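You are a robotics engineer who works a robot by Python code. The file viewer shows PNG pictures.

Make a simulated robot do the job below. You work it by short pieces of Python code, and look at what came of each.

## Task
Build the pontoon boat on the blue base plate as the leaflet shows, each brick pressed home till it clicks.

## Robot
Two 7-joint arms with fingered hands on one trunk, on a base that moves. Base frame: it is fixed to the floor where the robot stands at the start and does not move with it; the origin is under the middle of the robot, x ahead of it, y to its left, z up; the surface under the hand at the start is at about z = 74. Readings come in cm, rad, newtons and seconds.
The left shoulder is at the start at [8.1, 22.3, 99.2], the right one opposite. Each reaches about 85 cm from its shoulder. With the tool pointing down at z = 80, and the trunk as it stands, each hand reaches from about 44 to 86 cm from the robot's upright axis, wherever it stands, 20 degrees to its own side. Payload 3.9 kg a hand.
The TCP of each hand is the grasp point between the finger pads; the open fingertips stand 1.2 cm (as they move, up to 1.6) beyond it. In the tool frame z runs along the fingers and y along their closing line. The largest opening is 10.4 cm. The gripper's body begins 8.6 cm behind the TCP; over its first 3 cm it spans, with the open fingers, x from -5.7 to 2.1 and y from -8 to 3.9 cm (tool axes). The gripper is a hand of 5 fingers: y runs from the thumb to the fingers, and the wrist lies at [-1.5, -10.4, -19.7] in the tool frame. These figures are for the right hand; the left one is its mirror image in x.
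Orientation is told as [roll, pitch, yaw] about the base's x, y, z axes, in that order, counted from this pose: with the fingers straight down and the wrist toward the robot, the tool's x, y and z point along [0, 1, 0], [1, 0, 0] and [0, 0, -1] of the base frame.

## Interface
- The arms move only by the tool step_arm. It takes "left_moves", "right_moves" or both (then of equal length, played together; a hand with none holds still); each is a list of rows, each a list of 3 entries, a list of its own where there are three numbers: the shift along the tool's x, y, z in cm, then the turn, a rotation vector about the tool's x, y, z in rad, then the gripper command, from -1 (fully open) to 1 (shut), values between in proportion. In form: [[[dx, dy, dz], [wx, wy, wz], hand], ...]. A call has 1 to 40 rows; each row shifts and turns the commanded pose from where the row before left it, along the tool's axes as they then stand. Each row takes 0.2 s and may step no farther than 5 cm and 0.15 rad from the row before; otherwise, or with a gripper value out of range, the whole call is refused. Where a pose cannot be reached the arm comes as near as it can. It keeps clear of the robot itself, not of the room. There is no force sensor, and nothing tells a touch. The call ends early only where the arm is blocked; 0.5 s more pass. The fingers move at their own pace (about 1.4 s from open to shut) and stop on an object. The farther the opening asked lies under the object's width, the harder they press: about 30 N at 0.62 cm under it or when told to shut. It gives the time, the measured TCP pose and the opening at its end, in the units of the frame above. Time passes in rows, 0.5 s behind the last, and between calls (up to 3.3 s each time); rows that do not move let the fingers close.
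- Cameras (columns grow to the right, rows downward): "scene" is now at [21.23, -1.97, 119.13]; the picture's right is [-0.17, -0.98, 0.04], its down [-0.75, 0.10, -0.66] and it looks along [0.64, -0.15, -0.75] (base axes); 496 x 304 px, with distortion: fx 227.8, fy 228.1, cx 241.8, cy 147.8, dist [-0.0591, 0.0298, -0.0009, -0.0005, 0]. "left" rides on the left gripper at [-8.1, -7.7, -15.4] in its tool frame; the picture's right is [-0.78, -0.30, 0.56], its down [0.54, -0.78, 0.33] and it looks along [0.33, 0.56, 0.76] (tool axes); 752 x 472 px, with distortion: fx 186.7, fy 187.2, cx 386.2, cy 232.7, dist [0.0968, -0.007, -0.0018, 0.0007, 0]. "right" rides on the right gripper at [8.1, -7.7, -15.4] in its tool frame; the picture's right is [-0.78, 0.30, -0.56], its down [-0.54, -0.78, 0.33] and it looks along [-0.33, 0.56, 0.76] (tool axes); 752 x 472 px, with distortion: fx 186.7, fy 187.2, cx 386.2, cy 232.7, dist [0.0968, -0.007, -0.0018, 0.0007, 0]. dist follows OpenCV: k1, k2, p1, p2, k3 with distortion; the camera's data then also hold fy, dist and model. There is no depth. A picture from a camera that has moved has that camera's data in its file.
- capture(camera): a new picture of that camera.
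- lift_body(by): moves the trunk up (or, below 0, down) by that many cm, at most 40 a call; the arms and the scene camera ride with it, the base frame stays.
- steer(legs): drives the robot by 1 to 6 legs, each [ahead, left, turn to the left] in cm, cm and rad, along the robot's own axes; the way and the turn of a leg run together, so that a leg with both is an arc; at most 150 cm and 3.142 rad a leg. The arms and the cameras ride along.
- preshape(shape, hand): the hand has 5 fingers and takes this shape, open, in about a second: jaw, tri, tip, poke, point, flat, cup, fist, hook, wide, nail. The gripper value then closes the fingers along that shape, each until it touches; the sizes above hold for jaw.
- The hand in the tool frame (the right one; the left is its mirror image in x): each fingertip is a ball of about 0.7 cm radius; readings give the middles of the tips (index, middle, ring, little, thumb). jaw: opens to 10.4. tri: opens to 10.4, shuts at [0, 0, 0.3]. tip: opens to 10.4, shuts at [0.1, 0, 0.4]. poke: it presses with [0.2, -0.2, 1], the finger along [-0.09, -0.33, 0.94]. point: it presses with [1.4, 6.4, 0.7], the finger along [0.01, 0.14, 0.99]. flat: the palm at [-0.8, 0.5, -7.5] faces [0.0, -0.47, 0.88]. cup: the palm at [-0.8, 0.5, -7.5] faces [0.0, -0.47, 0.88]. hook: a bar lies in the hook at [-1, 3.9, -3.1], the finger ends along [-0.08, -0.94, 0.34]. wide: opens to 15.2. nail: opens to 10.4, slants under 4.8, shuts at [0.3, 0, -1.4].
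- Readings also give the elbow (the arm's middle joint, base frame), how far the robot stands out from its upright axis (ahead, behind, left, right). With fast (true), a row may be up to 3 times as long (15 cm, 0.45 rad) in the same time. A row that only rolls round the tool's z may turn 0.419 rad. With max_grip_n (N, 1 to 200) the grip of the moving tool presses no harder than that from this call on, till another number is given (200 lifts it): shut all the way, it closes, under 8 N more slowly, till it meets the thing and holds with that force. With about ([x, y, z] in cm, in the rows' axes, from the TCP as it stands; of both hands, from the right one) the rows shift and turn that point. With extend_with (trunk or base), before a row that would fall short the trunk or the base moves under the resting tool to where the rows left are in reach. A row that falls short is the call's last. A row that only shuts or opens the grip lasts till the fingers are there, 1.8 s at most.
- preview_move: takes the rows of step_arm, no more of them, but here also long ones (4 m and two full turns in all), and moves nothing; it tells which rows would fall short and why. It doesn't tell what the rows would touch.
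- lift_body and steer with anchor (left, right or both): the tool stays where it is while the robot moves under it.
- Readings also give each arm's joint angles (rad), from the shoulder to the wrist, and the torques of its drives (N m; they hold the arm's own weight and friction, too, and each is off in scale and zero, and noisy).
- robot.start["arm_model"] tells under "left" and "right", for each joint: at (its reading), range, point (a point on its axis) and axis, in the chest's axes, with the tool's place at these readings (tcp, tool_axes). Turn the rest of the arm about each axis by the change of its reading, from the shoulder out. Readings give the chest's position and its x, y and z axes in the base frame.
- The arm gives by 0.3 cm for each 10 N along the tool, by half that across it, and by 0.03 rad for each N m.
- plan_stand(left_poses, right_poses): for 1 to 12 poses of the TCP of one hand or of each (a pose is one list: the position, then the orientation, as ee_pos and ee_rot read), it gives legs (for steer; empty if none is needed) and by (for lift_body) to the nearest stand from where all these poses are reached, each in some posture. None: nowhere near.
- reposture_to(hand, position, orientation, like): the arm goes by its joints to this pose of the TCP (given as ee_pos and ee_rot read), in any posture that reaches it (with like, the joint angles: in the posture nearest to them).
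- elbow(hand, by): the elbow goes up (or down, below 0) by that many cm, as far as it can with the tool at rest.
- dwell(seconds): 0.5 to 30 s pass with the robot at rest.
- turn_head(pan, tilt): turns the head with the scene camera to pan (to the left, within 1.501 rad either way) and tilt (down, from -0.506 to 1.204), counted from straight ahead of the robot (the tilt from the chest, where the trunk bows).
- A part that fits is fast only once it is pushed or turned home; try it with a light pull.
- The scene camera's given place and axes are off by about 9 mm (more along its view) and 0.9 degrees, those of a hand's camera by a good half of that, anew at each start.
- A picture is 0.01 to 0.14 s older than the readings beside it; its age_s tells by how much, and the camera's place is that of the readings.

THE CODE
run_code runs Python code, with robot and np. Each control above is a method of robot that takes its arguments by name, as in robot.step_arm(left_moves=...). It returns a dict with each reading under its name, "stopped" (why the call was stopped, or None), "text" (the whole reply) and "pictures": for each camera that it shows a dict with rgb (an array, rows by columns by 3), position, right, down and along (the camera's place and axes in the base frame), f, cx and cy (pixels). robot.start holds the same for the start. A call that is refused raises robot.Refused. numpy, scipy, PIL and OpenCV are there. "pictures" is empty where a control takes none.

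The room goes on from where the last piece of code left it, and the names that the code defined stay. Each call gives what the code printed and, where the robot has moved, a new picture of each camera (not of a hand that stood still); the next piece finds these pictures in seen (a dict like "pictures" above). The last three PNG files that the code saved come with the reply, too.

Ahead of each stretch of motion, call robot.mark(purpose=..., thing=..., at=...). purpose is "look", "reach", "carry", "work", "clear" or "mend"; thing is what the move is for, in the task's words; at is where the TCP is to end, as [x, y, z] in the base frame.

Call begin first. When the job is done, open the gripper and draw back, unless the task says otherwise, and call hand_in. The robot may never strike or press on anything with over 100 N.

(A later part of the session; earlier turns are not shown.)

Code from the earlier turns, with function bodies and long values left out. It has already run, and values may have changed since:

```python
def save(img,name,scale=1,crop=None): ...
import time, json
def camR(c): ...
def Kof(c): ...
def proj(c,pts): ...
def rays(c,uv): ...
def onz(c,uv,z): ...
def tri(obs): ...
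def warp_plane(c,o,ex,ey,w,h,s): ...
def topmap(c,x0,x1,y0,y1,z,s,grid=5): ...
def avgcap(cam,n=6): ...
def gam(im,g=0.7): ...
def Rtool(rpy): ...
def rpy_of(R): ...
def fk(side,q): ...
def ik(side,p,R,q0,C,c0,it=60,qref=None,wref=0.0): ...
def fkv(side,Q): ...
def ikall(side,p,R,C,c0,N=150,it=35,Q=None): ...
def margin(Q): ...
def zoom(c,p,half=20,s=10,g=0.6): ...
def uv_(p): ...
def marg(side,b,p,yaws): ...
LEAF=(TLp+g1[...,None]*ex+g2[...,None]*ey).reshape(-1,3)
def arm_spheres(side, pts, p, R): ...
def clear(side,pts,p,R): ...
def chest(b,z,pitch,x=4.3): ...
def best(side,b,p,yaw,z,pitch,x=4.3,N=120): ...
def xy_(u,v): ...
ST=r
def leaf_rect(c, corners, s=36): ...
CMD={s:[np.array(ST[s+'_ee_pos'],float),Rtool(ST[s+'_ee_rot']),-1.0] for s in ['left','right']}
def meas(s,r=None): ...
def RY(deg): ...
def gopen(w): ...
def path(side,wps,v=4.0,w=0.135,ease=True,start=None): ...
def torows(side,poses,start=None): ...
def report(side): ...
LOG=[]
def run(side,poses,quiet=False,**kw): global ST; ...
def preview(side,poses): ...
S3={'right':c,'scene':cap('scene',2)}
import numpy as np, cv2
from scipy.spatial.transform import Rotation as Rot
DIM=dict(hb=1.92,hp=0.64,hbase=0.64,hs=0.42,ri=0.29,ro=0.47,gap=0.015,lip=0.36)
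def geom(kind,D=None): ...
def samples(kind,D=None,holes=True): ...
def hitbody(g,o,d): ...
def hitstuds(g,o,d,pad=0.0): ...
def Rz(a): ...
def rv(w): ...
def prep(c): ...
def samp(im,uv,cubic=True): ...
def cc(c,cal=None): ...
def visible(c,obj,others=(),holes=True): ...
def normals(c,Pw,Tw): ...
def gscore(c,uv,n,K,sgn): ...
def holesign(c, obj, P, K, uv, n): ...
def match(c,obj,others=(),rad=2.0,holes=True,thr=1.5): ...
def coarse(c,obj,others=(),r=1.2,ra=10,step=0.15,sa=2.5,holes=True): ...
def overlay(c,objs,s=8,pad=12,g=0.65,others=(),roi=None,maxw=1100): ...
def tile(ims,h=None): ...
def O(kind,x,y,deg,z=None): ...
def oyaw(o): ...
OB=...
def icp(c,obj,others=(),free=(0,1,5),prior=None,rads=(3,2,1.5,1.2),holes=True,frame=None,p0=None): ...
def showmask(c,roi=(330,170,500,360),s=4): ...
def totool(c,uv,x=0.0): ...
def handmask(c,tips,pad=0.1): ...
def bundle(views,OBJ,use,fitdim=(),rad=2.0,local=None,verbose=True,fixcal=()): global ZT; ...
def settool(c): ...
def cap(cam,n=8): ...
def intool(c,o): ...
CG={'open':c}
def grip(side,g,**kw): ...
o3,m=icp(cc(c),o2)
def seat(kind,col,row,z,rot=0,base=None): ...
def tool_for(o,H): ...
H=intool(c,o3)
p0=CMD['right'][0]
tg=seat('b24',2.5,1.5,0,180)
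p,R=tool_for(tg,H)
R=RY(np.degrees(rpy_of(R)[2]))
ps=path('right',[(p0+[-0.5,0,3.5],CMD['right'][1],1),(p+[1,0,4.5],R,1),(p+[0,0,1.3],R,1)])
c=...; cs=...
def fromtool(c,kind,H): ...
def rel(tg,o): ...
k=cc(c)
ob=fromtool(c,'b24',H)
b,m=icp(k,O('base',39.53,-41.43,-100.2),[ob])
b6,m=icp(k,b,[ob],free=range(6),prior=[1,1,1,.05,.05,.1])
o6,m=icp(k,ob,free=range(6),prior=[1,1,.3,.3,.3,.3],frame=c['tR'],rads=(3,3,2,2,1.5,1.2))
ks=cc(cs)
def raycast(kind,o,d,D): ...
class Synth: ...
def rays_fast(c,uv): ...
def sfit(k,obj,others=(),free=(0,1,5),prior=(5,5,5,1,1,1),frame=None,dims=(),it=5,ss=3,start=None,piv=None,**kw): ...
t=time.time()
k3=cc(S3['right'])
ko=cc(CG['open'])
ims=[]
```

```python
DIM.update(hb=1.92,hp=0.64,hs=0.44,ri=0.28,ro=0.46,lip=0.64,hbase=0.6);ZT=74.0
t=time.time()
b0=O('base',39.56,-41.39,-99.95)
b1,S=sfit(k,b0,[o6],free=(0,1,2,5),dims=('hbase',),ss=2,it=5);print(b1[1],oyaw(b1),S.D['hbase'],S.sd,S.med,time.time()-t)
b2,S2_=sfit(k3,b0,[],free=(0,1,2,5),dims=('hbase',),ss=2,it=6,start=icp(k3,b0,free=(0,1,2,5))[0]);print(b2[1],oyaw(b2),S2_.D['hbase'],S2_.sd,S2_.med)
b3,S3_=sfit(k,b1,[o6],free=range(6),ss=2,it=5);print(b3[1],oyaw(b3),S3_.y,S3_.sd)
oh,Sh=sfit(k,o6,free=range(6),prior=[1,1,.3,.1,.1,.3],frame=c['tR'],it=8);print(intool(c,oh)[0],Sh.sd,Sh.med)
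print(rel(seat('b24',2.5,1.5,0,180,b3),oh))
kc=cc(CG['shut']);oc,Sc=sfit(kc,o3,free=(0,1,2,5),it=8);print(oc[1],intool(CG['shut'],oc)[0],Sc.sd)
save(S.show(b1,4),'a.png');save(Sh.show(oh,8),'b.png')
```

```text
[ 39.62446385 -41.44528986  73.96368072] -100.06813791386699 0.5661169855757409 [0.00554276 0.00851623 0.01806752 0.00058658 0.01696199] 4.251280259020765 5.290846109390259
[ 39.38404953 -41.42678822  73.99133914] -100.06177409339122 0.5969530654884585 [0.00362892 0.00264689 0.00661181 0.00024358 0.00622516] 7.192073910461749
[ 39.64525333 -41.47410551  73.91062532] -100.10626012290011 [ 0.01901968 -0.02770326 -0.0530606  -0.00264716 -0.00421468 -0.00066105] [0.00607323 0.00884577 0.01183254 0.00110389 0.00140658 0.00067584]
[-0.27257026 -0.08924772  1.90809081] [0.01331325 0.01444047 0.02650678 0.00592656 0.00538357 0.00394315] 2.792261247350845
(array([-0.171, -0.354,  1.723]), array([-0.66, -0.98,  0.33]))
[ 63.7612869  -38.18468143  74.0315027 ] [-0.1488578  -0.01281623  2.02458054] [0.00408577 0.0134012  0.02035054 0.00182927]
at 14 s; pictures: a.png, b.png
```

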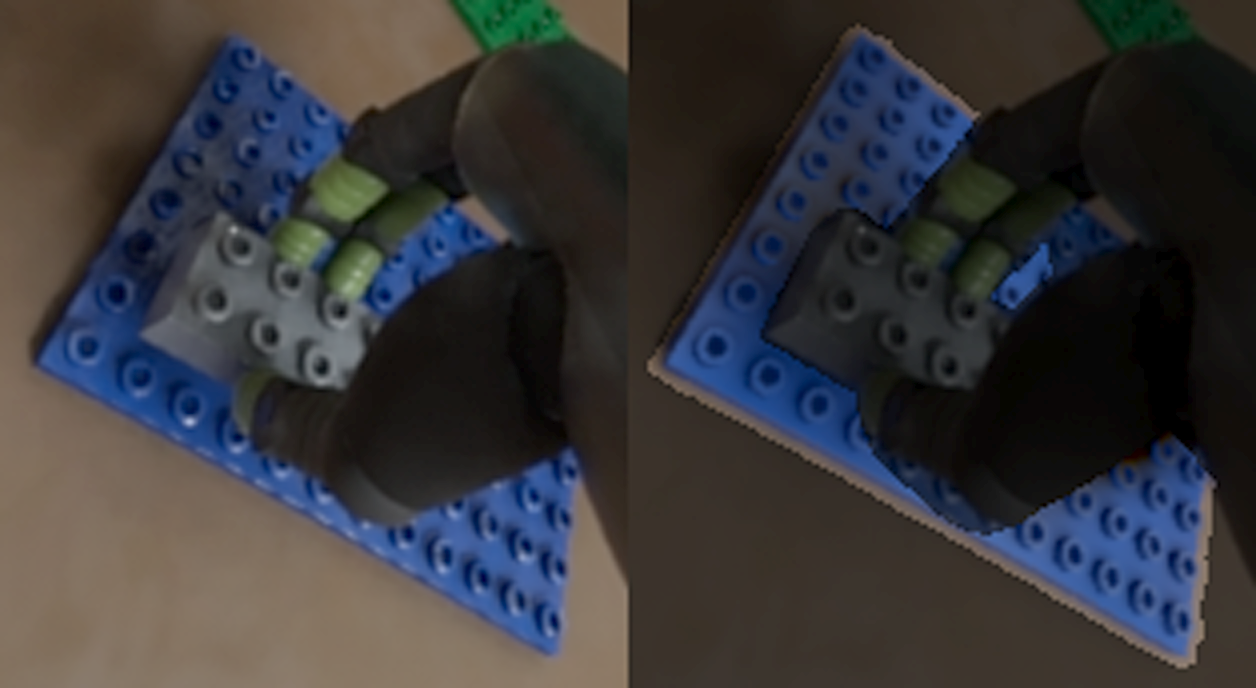

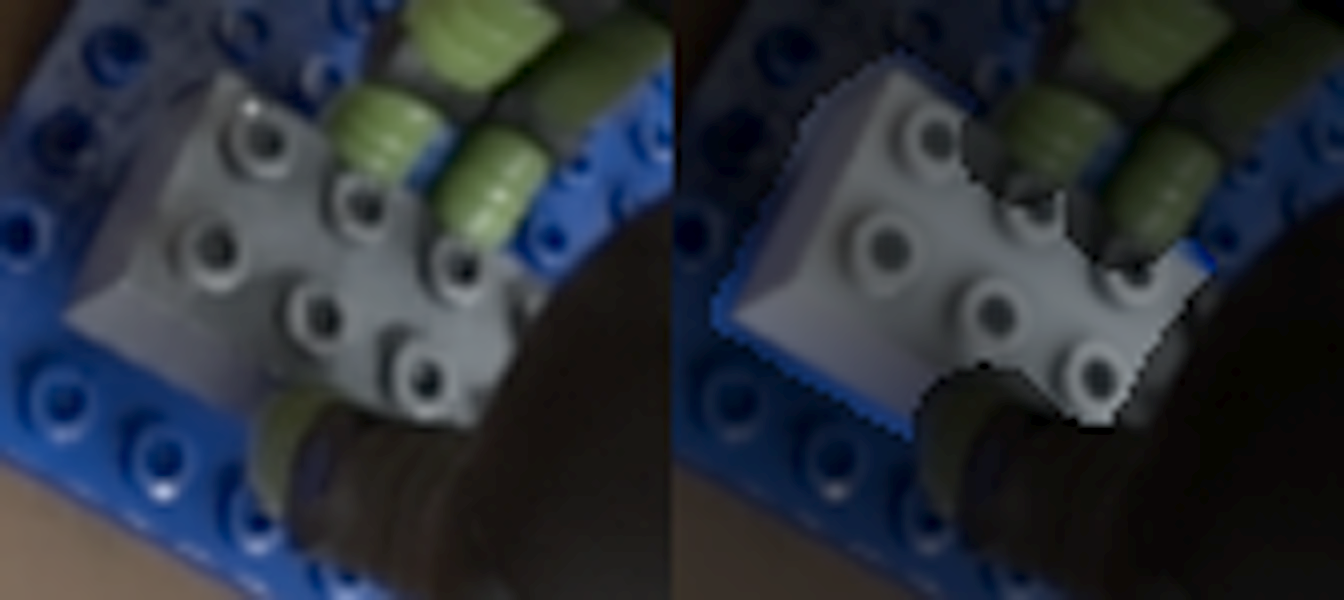

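```python
DIM['hbase']=0.62
PLACED={}   # name -> (kind,col,row,z,rot)
HELD={}
def placed_objs(b): return [seat(*v,base=b) for v in PLACED.values()]
def fit_plate(c,held=None,n=2):
    k=cc(c);b=OB['base'];oth=lambda b:placed_objs(b)+([held] if held is not None else [])
    b,m=icp(k,b,oth(b),free=(0,1,2,5),prior=[1,1,.15,1,1,.05])
    b,S=sfit(k,b,oth(b),free=range(6),prior=[1,1,.3,.003,.003,.05],ss=2,it=5)
    return b,S
def fit_held(c,kind,H,others=(),sd=(.5,.3,.12,.04,.04,.1)):
    k=cc(c);o0=fromtool(c,kind,H)
    o,m=icp(k,o0,others,free=range(6),prior=sd,frame=c['tR'],rads=(2.5,2,1.5))
    return sfit(k,o0,others,free=range(6),prior=sd,frame=c['tR'],it=8,start=o)
def look(side,spec,show=True,n=8,sd=(.5,.3,.12,.04,.04,.1)):
    """measure held brick against its seat"""
    c=cap(side,n);kind=spec[0];o,Sh=fit_held(c,kind,HELD[side],sd=sd);b,S=fit_plate(c,o);tg=seat(*spec,base=b)
    HELD[side]=intool(c,o);d,a=rel(tg,o)
    L=dict(c=c,o=o,b=b,tg=tg,d=d,a=a,cmd=[np.copy(x) for x in CMD[side]],side=side,spec=spec);c['L']=L
    print('offset',d,'deg',a,'| in hand',np.round(HELD[side][0],2),'sd',np.round(Sh.sd[:3],3),'med',round(Sh.med,1),'| plate',np.round(b[1],2),round(oyaw(b),2),round(S.med,1),'| camTCP',np.round(c['tp'],2))
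    if show:
        u=proj(cc(c),o[1]+[0,0,1]);hw=42 if kind[0]!='p' else 62;roi=(int(u[0]-hw),int(u[1]-hw),int(u[0]+hw),int(u[1]+hw));z=600/2/hw
        im=gam(cv2.resize(c['rgb'][roi[1]:roi[3],roi[0]:roi[2]],(600,600),interpolation=cv2.INTER_CUBIC),.6)
        save(np.hstack([im,cv2.resize(overlay(cc(c),[o,b]+placed_objs(b),roi=roi,s=z,g=.6),(600,600))]),'look.png')
    return L
def goal(L,dz,off=(0,0),tilt=1.0):
    """commanded pose that puts the brick dz over its seat"""
    o,tg,c=L['o'],L['tg'],L['c'];w=Rot.from_matrix(tg[2]@o[2].T).as_rotvec();w[:2]*=tilt;Q=rv(w)
    pt=tg[1]+tg[2][:,2]*dz+L['b'][2]@np.array([off[0],off[1],0]);dp=pt+Q@(c['tp']-o[1])-c['tp']
    return L['cmd'][0]+dp,Q@L['cmd'][1]
HELD['right']=intool(c,oh);OB['base']=O('base',39.62,-41.45,-100.07)
SP=('b24',2.5,1.5,0,180)
L=look('right',SP,show=False)
p,R=goal(L,0.7,tilt=0.7);print(p,np.degrees(rpy_of(R)))
run('right',path('right',[(p,R,1)],v=0.7))
L=look('right',SP)
```

```text
offset [-0.147 -0.338  1.672] deg [-0.68 -0.9   0.25] | in hand [-0.28 -0.09  1.93] sd [0.015 0.014 0.025] med 2.9 | plate [ 39.63 -41.46  73.91] -100.09 4.4 | camTCP [ 37.15 -35.7   78.12]
[ 37.6093739  -36.23259402  76.92137375] [ 0.61723012 -0.48926688 -8.71127743]
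right t 14.8 pos [ 37.36 -36.14  77.03] rpy [ 0.69 -0.29 -8.37] err [-0.25  0.09  0.11] [0.002 0.003 0.006] w 2.28 q [0.281, 1.927, -1.098, 2.314, -0.058, -0.428, 1.796] el [10.01, -44.42, 120.68]
offset [0.16 0.08 0.48] deg [ 0.67 -0.05  2.45] | in hand [-0.31 -0.03  1.96] sd [0.012 0.012 0.022] med 2.5 | plate [ 39.62 -41.5   73.9 ] -100.06 4.3 | camTCP [ 37.42 -36.1   76.97]
at 15 s; pictures: scene, right, look.png
```

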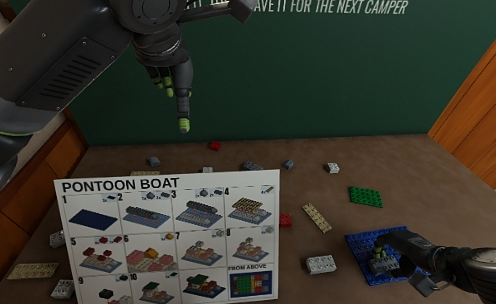

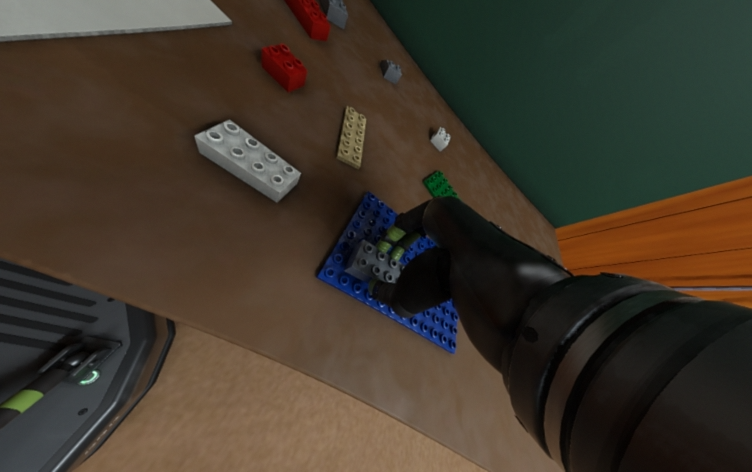

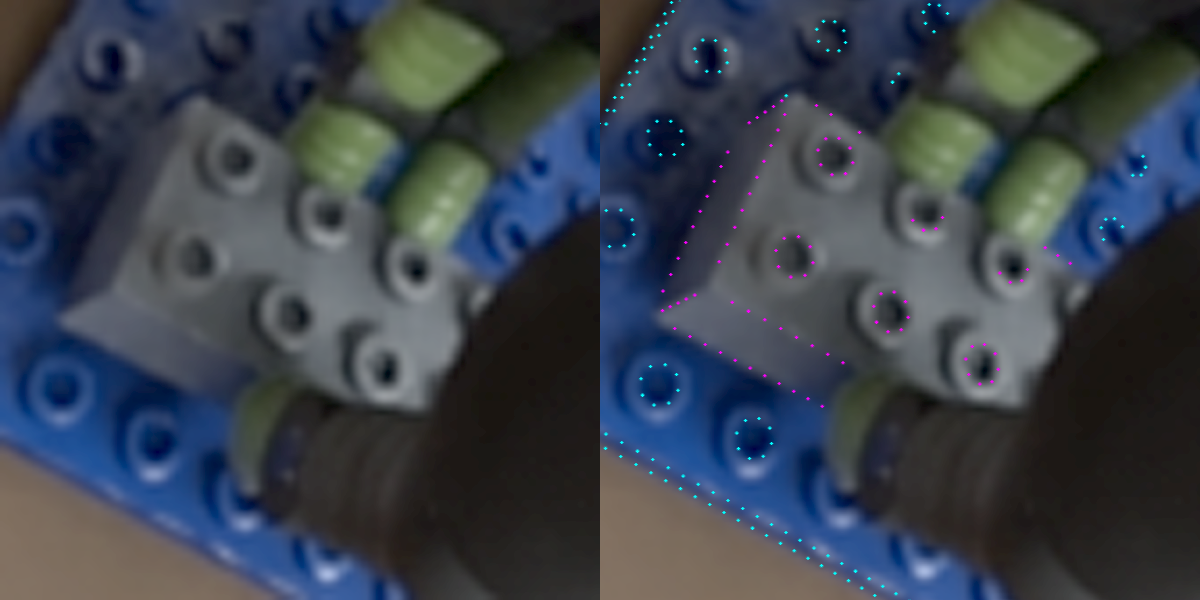

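```python
print(ST['right_fingertips'],ST['right_joint torques'])
p,R=goal(L,0.5,tilt=0.5);print(p,np.degrees(rpy_of(R)))
robot.mark(purpose='work',thing='grey 2x4 brick',at=(p-[0,0,.5]).tolist())
run('right',[(p,R,1),(p,R,1)])
L=look('right',SP);print(ST['right_fingertips'],ST['right_joint torques'])
```

```text
[[0.74, 1.87, 0.42], [-1.02, 1.9, 0.35], [-2.49, -0.41, -6.63], [-3.69, -0.59, -7.08], [-0.3, -2.11, 0.19]] [4.26, 9.83, 3.16, 0.51, -0.23, -0.26, -0.01]
[ 37.58186355 -36.06824661  76.9414854 ] [  0.64498713  -0.15610454 -11.16504231]
right t 15.5 pos [ 37.48 -35.98  77.13] rpy [  0.86   0.23 -11.  ] err [-0.1   0.09  0.19] [0.005 0.006 0.003] w 2.28 q [0.264, 1.923, -1.075, 2.33, -0.01, -0.469, 1.796] el [10.32, -44.45, 120.45]
offset [0.14  0.047 0.465] deg [-0.53 -0.59  0.55] | in hand [-0.41 -0.02  2.05] sd [0.011 0.013 0.021] med 2.7 | plate [ 39.47 -41.56  73.99] -100.1 4.7 | camTCP [ 37.28 -36.04  77.14]
[[0.74, 1.87, 0.42], [-1.02, 1.9, 0.35], [-2.49, -0.41, -6.63], [-3.69, -0.59, -7.08], [-0.3, -2.11, 0.19]] [3.45, 9.73, 3.6, 0.84, -0.21, -0.06, -0.08]
at 15 s; pictures: scene, look.png
```

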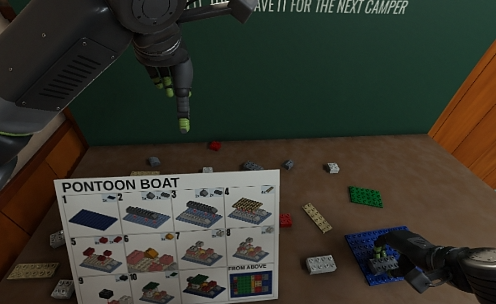

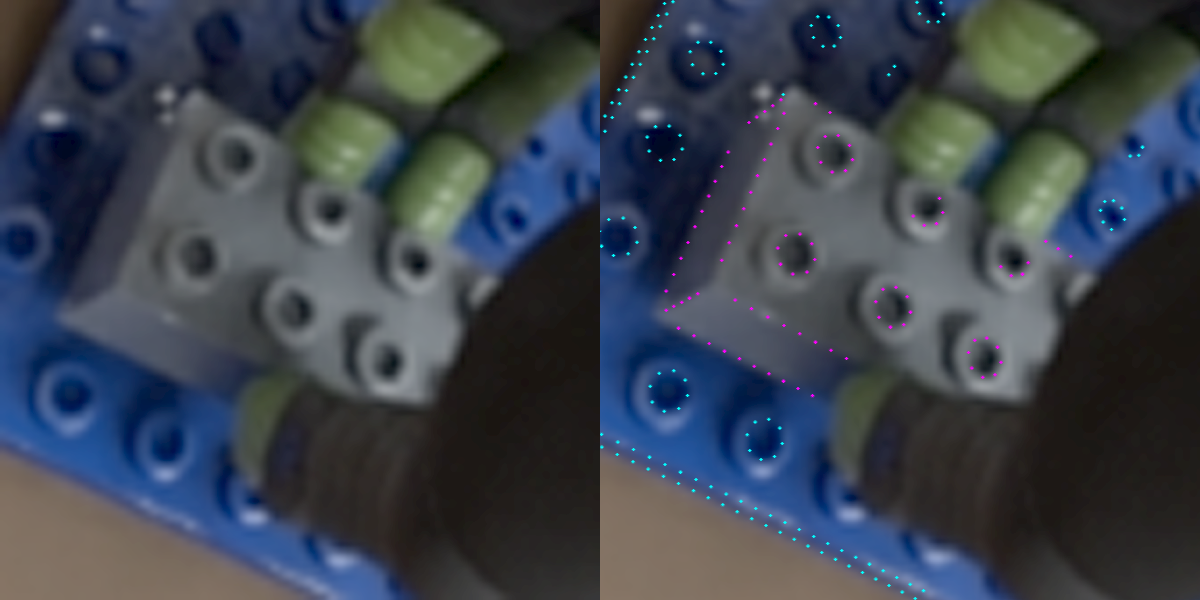

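```python
p1,R=goal(L,0.42,off=(-0.03,0),tilt=0.5);p2,_=goal(L,-0.3,off=(-0.03,0),tilt=0.5)
run('right',[(p1,R,1),((p1+p2)/2,R,1),(p2,R,1)])
L=look('right',SP);print(ST['right_fingertips'],ST['right_joint torques'])
```

```text
right t 16.4 pos [ 37.41 -35.73  76.86] rpy [  0.74  -0.69 -11.46] err [-0.15  0.17  0.68] [-0.004 -0.004  0.004] w 2.3 q [0.286, 1.906, -1.103, 2.332, -0.044, -0.492, 1.815] el [10.05, -44.53, 119.63]
offset [-0.138 -0.066  0.485] deg [1.19 0.7  1.11] | in hand [-0.33 -0.08  1.86] sd [0.014 0.014 0.023] med 2.6 | plate [ 39.64 -41.67  73.96] -100.04 4.6 | camTCP [ 37.4  -35.94  76.92]
[[0.72, 1.77, 0.38], [-1.08, 1.94, 0.29], [-2.49, -0.41, -6.63], [-3.69, -0.59, -7.08], [-0.3, -2.08, 0.24]] [0.34, 7.29, 0.06, -0.26, 0.15, 0.26, -0.13]
at 16 s; pictures: scene, look.png
```

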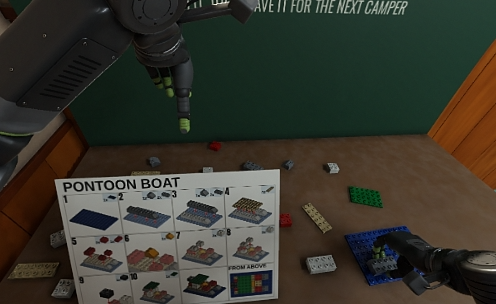

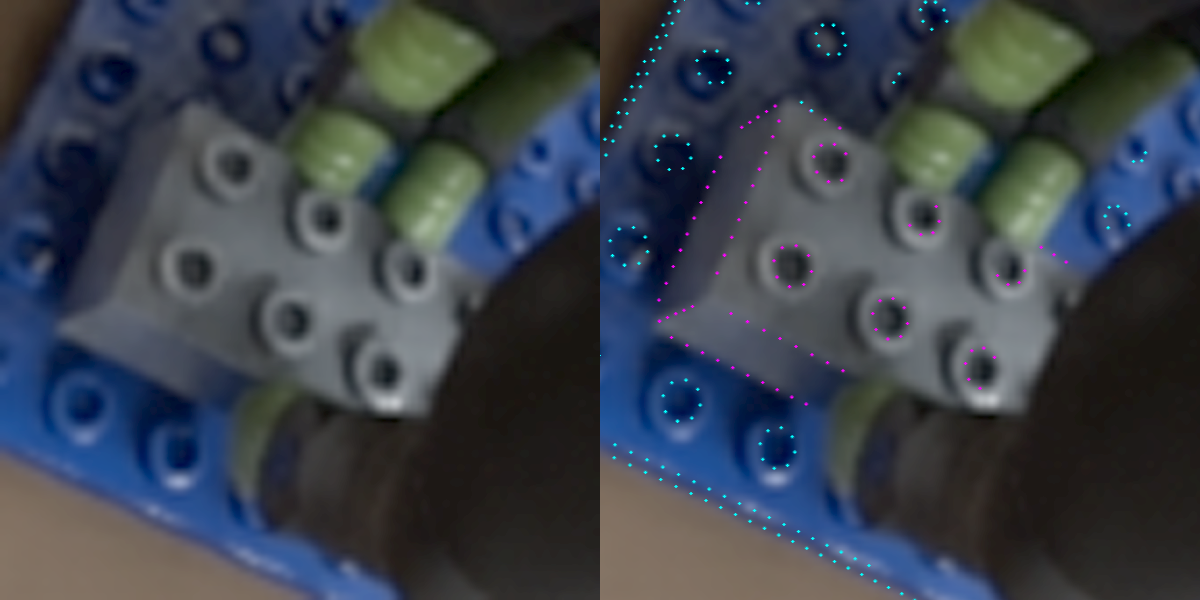

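```python
def chest_now(r=None):
    r=r or ST;return np.array(r['chest axes']).T,np.array(r['chest position'])
def force(side,r0,r1=None):
    r1=r1 or ST;t_,Rt,pts,ax=fk(side,r1[side+'_joint angles']);C,_=chest_now(r1)
    J=(np.cross(ax,t_-pts)/100)@C.T;dt=np.array(r1[side+'_joint torques'])-r0[side+'_joint torques']
    w=np.array([1,1,1,1,2,2,2.]);F=np.linalg.lstsq(J*w[:,None],dt*w,rcond=None)[0];return np.round(F,1),np.round(dt-J@F,2)
print(force('right',LOG[-2][3]),force('right',LOG[-3][3]))
cs2=cap('scene',2)
d=np.abs(cs2['rgb'].astype(int)-cs['rgb'].astype(int)).astype(np.uint8)
print(cs['position'],cs2['position'],cs['along'],cs2['along'])
save(np.hstack([gam(cs2['rgb'][215:304,295:450],.6),np.clip(d[215:304,295:450].astype(int)*5,0,255).astype(np.uint8)]),'a.png',4)
for l in LOG[-5:]: print(np.round(l[1],2),l[3]['right_ee_pos'],l[3]['chest position'],l[3]['robot x, y, heading'])
```

```text
(array([  0.4,  -0.1, -13.6]), array([ 0.18,  0.1 , -0.3 , -0.2 , -0.18,  0.18,  0.08])) (array([ -0. ,   0.6, -13.6]), array([-0.47,  0.21,  0.28, -0.25, -0.21,  0.22, -0.01]))
[ 27.9    5.23 132.27] [ 27.77   5.38 132.31] [ 0.7199 -0.2481 -0.6482] [ 0.7206 -0.2489 -0.6471]
[ 64.01 -38.16  75.95] [64.04, -38.12, 75.93] [14.52, 9.03, 111.35] [14.4, 9.37, -0.137]
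[ 37.32 -36.01  77.89] [37.21, -35.73, 77.98] [14.42, 8.94, 111.38] [14.4, 9.37, -0.137]
[ 37.61 -36.23  76.92] [37.36, -36.14, 77.03] [14.42, 8.93, 111.38] [14.4, 9.37, -0.137]
[ 37.58 -36.07  76.94] [37.48, -35.98, 77.13] [14.43, 8.94, 111.38] [14.4, 9.37, -0.137]
[ 37.56 -35.9   76.18] [37.41, -35.73, 76.86] [14.28, 9.05, 111.35] [14.4, 9.37, -0.137]
at 16 s; pictures: a.png
```

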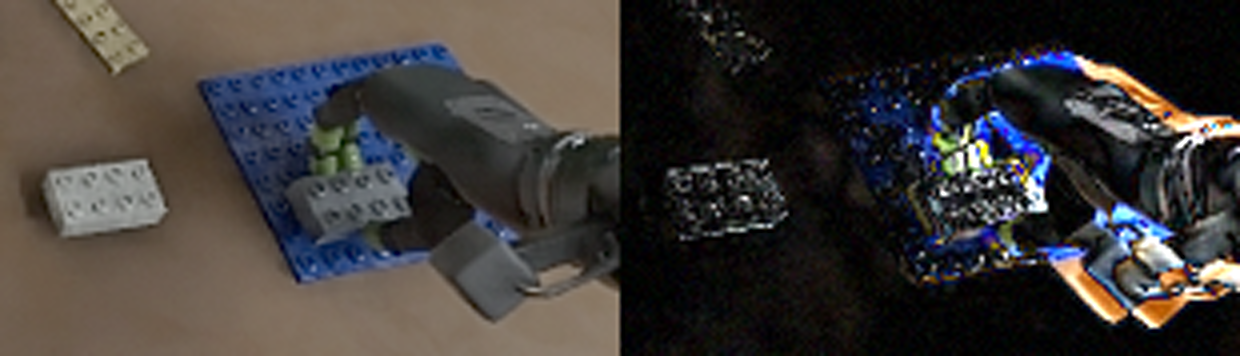

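```python
FREE=LOG[-2][3]
p,R=goal(L,L['d'][2],off=(0.03,0.02),tilt=0.5);print(p-CMD['right'][0])
run('right',[(p,R,1),(p,R,1)])
L=look('right',SP);print(ST['right_fingertips'],force('right',FREE)[0])
```

```text
[ 0.08097667 -0.17519145 -0.00249726]
right t 17.2 pos [ 37.53 -36.04  76.81] rpy [  0.4    0.11 -12.72] err [-0.11  0.04  0.63] [-0.003 -0.     0.002] w 2.22 q [0.265, 1.902, -1.075, 2.33, 0.003, -0.51, 1.794] el [10.3, -44.7, 119.7]
offset [0.093 0.067 0.229] deg [ 0.29 -1.03 -0.38] | in hand [-0.41 -0.1   1.93] sd [0.013 0.012 0.021] med 2.6 | plate [ 39.55 -41.38  73.97] -99.89 4.2 | camTCP [ 37.45 -35.85  76.76]
[[0.93, 1.72, 0.44], [-0.95, 1.81, 0.27], [-2.49, -0.41, -6.63], [-3.69, -0.59, -7.08], [-0.18, -2.14, 0.22]] [-0.4 -1.  -8.1]
at 17 s; pictures: scene, look.png
```

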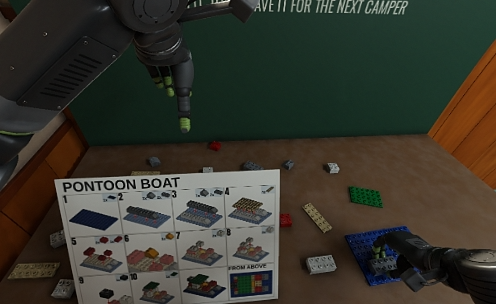

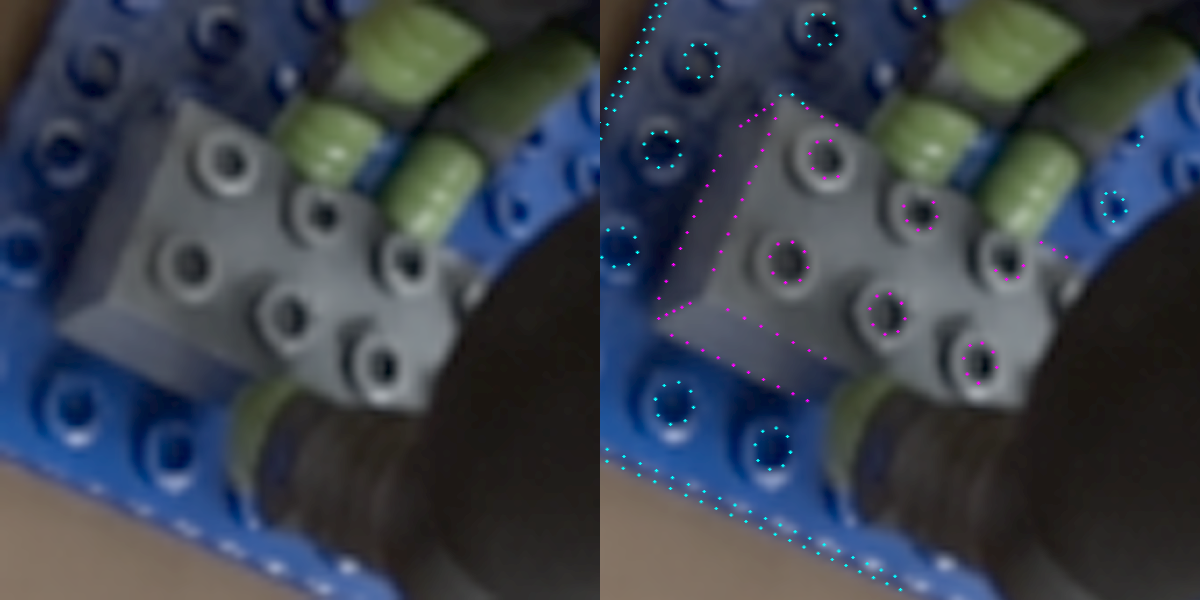

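```python
def down(side,dz,n=2,g=None,quiet=True,**kw):
    p,R,g0=CMD[side];g=g0 if g is None else g
    return run(side,[(p+np.array([0,0,-dz*(i+1)/n]),R,g) for i in range(n)],quiet=quiet,**kw)
down('right',0.6,quiet=False)
L=look('right',SP);print(ST['right_fingertips'],force('right',FREE)[0])
```

```text
right t 18.1 pos [ 37.55 -36.03  76.31] rpy [  0.34   0.06 -12.61] err [-0.09  0.05  0.73] [-0.004 -0.001  0.004] w 2.22 q [0.265, 1.892, -1.082, 2.323, -0.007, -0.513, 1.796] el [10.6, -44.71, 119.0]
offset [ 0.039  0.111 -0.044] deg [ 1.92 -0.28  0.58] | in hand [-0.31 -0.04  1.93] sd [0.013 0.011 0.019] med 2.7 | plate [ 39.46 -41.39  73.93] -100.05 4.3 | camTCP [ 37.36 -35.88  76.43]
[[0.93, 1.72, 0.44], [-0.95, 1.81, 0.27], [-2.49, -0.41, -6.63], [-3.69, -0.59, -7.08], [-0.18, -2.14, 0.22]] [ -0.4  -0.3 -13.9]
at 18 s; pictures: scene, right, look.png
```

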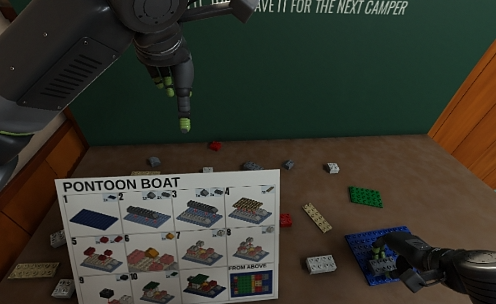

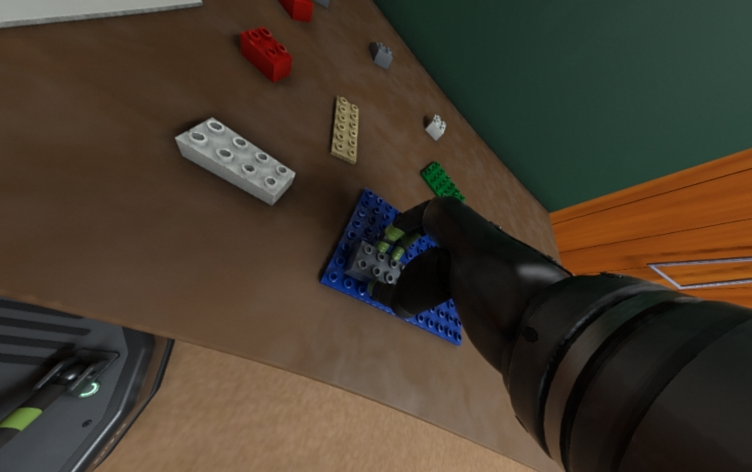

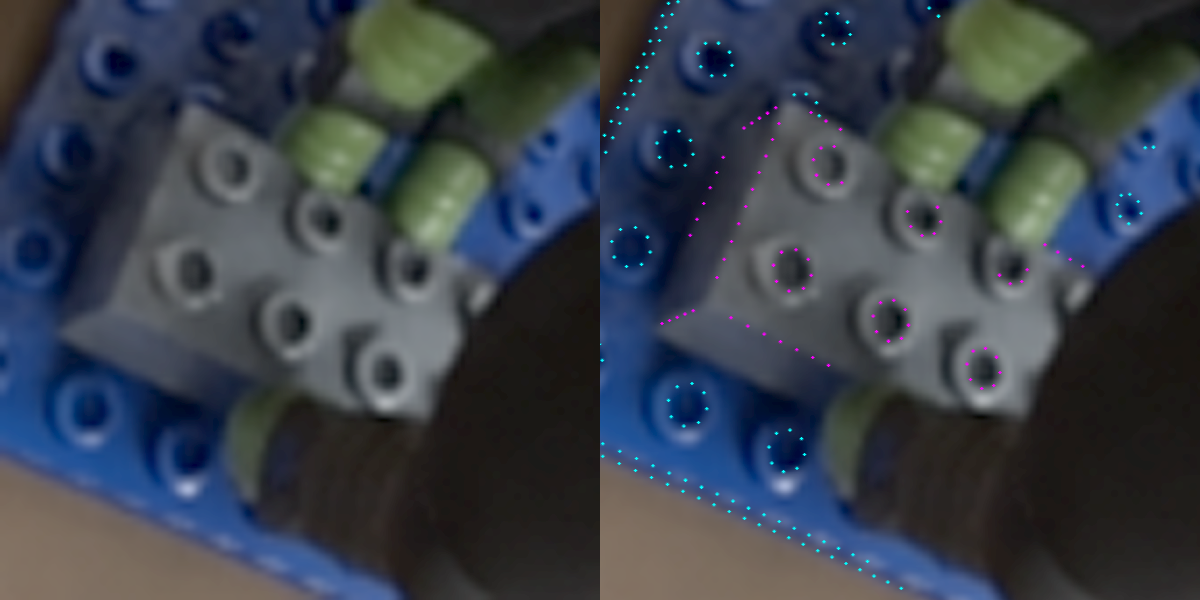

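```python
Lseat=L
down('right',-1.0,n=3,quiet=False)
L=look('right',SP);print(ST['right_fingertips'],force('right',FREE)[0])
b,S=sfit(cc(L['c']),L['b'],[L['o']],free=range(6),prior=[1,1,.5,.05,.05,.05],ss=2);print(np.round(S.y,3),b[1])
```

```text
right t 19.2 pos [ 37.43 -35.89  76.58] rpy [  0.46   0.34 -12.78] err [-0.21  0.19  0.  ] [-0.001  0.003  0.001] w 2.2 q [0.265, 1.904, -1.075, 2.332, 0.01, -0.51, 1.791] el [10.73, -44.61, 119.9]
offset [-0.029  0.008  0.097] deg [0.81 0.31 0.25] | in hand [-0.21 -0.11  1.92] sd [0.014 0.014 0.024] med 2.7 | plate [ 39.44 -41.56  73.91] -100.79 4.6 | camTCP [ 37.38 -36.06  76.57]
[[0.91, 1.74, 0.33], [-0.95, 1.81, 0.27], [-2.49, -0.41, -6.63], [-3.69, -0.59, -7.08], [-0.15, -2.28, 0.33]] [-1.3  0.1  3.3]
[-0.004  0.013 -0.007  0.003  0.005  0.   ] [ 39.43847565 -41.54425445  73.90061319]
at 19 s; pictures: scene, look.png
```

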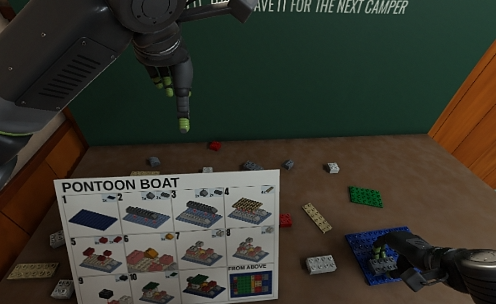

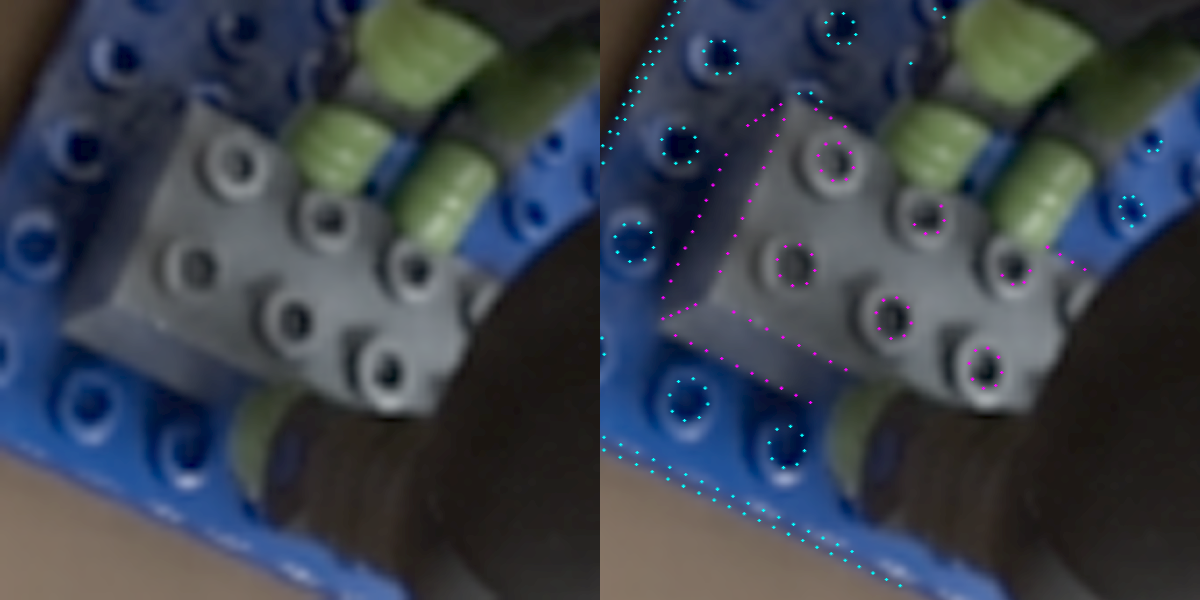

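```python
down('right',-0.45,n=2,quiet=False)
c=cap('right');o,Sh=fit_held(c,'b24',HELD['right']);k=cc(c)
b,m=icp(k,L['b'],[o],free=range(6),prior=[1,1,.5,.05,.05,.05]);b,S=sfit(k,b,[o],free=range(6),prior=[1,1,.5,.05,.05,.05],ss=2)
print(b[1],Rot.from_matrix(b[2]).as_euler('xyz',degrees=True),rel(seat(*SP,base=b),o),intool(c,o)[0],force('right',FREE)[0])
save(gam(c['rgb'],0.6),'a.png',4,(300,170,480,360))
```

```text
right t 20.1 pos [ 37.44 -36.2   77.12] rpy [  0.63   0.52 -12.72] err [-0.2  -0.12  0.09] [0.002 0.006 0.002] w 2.2 q [0.267, 1.918, -1.072, 2.337, 0.019, -0.501, 1.791] el [10.5, -44.63, 120.21]
[ 39.77788733 -41.94288755  73.27775124] [   0.56718618   -0.47876732 -101.03005578] (array([-0.305, -0.307,  1.299]), array([0.04, 2.05, 0.62])) [-0.18855677 -0.11095182  1.93550428] [-0.7 -0.5  2.1]
at 20 s; pictures: scene, right, a.png
```

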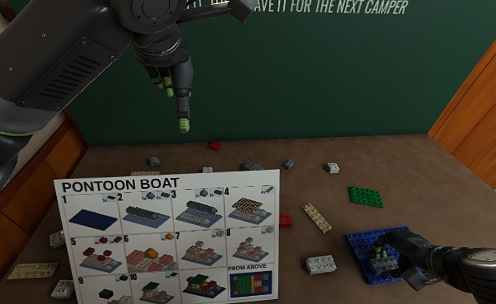

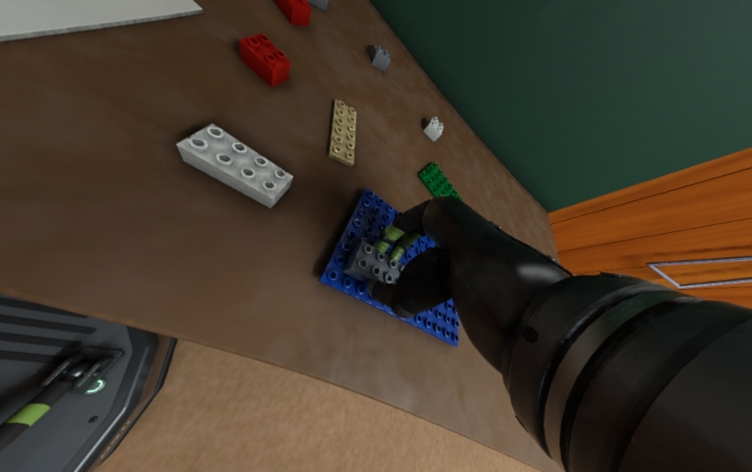

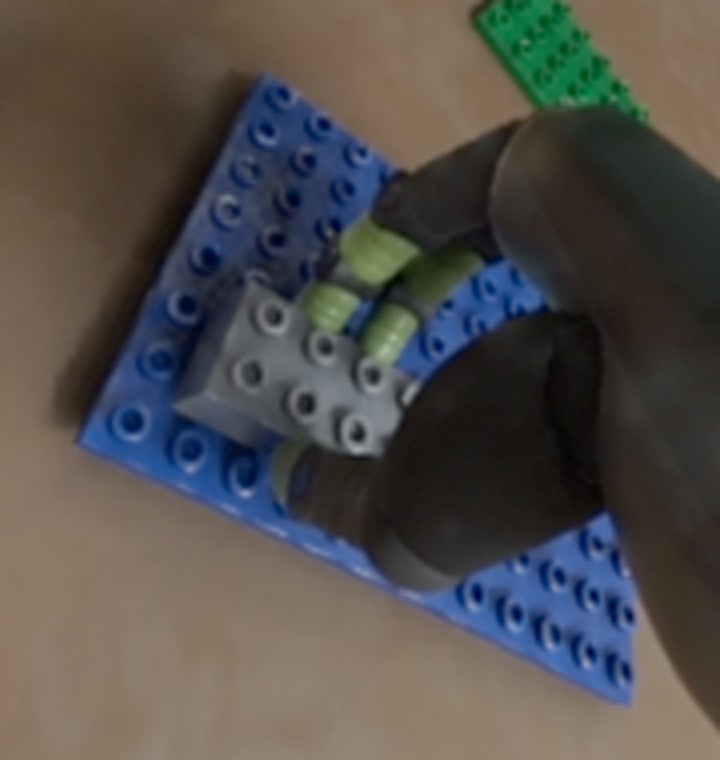

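```python
b0=fromtool(c,'base',intool(L['c'],L['b']))
b,m=icp(k,b0,[o],free=range(6),prior=[1,1,.5,.05,.05,.05],rads=(2,1.5,1.2));b,S=sfit(k,b,[o],free=range(6),prior=[1,1,.5,.05,.05,.05],ss=2)
print(b[1],Rot.from_matrix(b[2]).as_euler('xyz',degrees=True),rel(seat(*SP,base=b),o),S.med)
```

```text
[ 39.54577781 -41.60595066  74.28629942] [-8.44935387e-02  1.11706189e+00 -1.00758658e+02] (array([-0.046, -0.003,  0.121]), array([0.67, 0.45, 0.33])) 4.441706714871524
at 20 s; pictures: none, as the robot has not moved
```

```python
p,R,_=CMD['right']
run('right',[(p-[0,0,z],R,1) for z in (0.5,1.0,1.5,1.95)])
L=look('right',SP);print(ST['right_fingertips'],force('right',FREE)[0])
```

```text
right t 21.4 pos [ 37.43 -35.95  76.15] rpy [  0.23   0.   -12.66] err [-0.21  0.13  1.07] [-0.007 -0.002  0.003] w 2.26 q [0.274, 1.887, -1.091, 2.32, -0.012, -0.513, 1.794] el [10.26, -44.96, 119.26]
offset [ 0.055  0.134 -0.091] deg [2.14 0.16 0.61] | in hand [-0.3  -0.04  1.88] sd [0.012 0.012 0.02 ] med 2.7 | plate [ 39.46 -41.46  73.91] -100.78 4.8 | camTCP [ 37.43 -35.95  76.33]
[[0.85, 1.72, 0.32], [-1.01, 1.75, 0.21], [-2.49, -0.41, -6.63], [-3.69, -0.59, -7.08], [-0.15, -2.28, 0.33]] [ -0.8  -0.2 -18.6]
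at 21 s; pictures: scene, right, look.png
```

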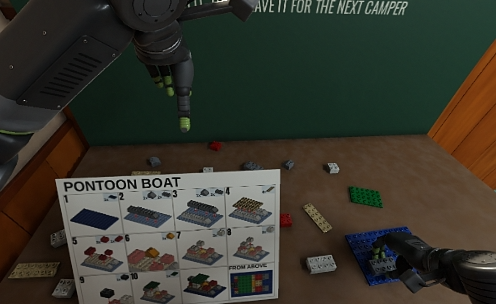

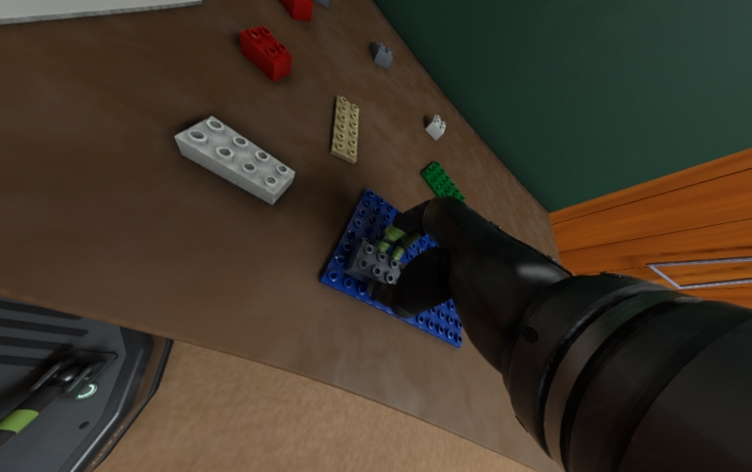

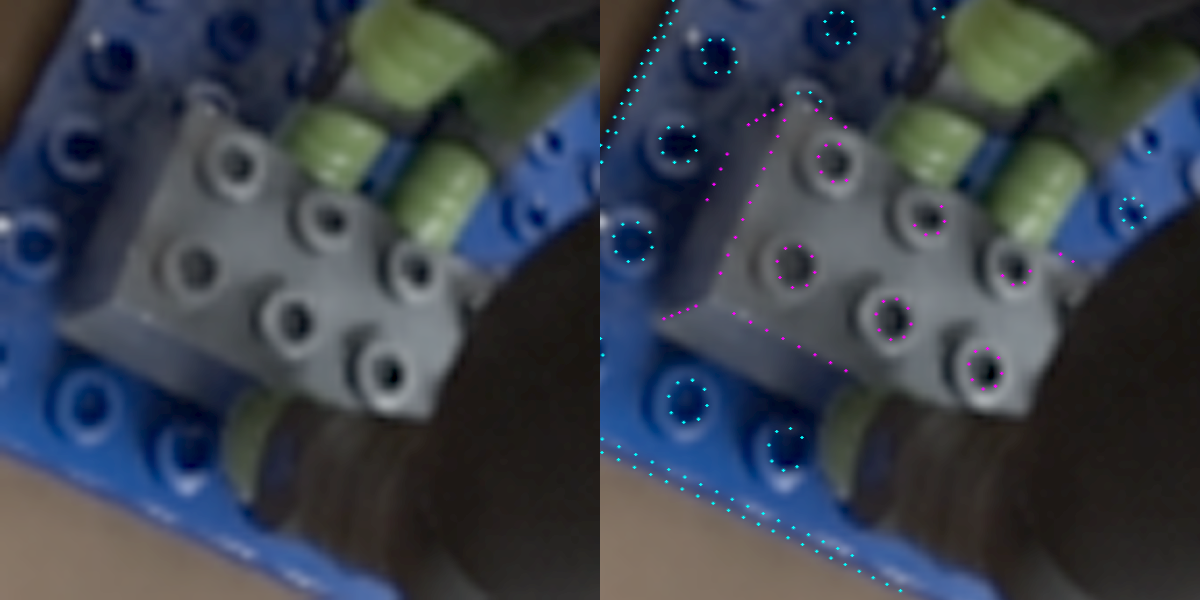

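```python
PLACED['gA']=SP;OB['base']=O('base',39.46,-41.48,-100.78,73.93);ZT=73.96
LEAF=np.vstack([LEAF,[[xy_(u,v)[0],xy_(u,v)[1],z] for v in (8,21,35) for u,z in zip(np.linspace(59,52,6),np.linspace(74,95,6))]])
def check(side,poses,verbose=True):
    C,c0=chest_now();q=np.array(ST[side+'_joint angles']);out=[]
    for p,R,g in poses:
        q,e,pts=ik(side,p,R,q,C,c0,it=25);S,r_=arm_spheres(side,pts[None],np.asarray(p),R)
        d=np.linalg.norm(S[0][:,None]-LEAF[None],axis=2).min(1)-r_
        out.append((d[:14].min(),d[14:].min(),e,margin(q[None])[0]))
    out=np.array(out)
    if verbose: print('clear arm %.1f hand %.1f | end arm %.1f hand %.1f | ikerr %.3f margin %.2f'%(out[:,0].min(),out[:,1].min(),out[-1,0],out[-1,1],out[:,2].max(),out[:,3].min()),'elbow',np.round(pts[3]))
    return out
def release_rows(side,zneutral,gw,up=2.2):
    p,R,g=CMD[side];p=np.array([p[0],p[1],zneutral])
    return [(p,R,g),(p,R,gopen(gw)),(p+[0,0,0.5],R,gopen(gw))]
rel_=release_rows('right',76.35,4.4)
pC=np.array([70.6,-7.85,80.5]);RC=RY(91.9)
ps=path('right',[(rel_[-1][0]+[0.5,0,5],rel_[-1][1],gopen(4.6)),([63,-25,83],RY(62),gopen(5)),(pC,RC,gopen(5))],start=rel_[-1])
check('right',ps);preview('right',rel_+ps)
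```

```text
clear arm 8.2 hand 6.7 | end arm 8.2 hand 6.9 | ikerr 0.381 margin 0.00 elbow [ 40. -34. 118.]
21 rows: right hand would fall short: row 18, 19, 20, 21 (row 18: joint 1, 2 at its end (1 is at the shoulder); short by 3.8 cm and 0.087 rad; another posture of the arm reaches the last pose; with extend_with the robot looks for a place from which the rows are in reach)
right fingertips at the last pose, as now bent (base frame): [[69.5, -6.1, 80.1], [71.4, -5.9, 80.2], [73.0, -8.1, 87.0], [74.2, -8.3, 87.5], [70.6, -10.0, 80.1]]
at 21 s; pictures: scene
```

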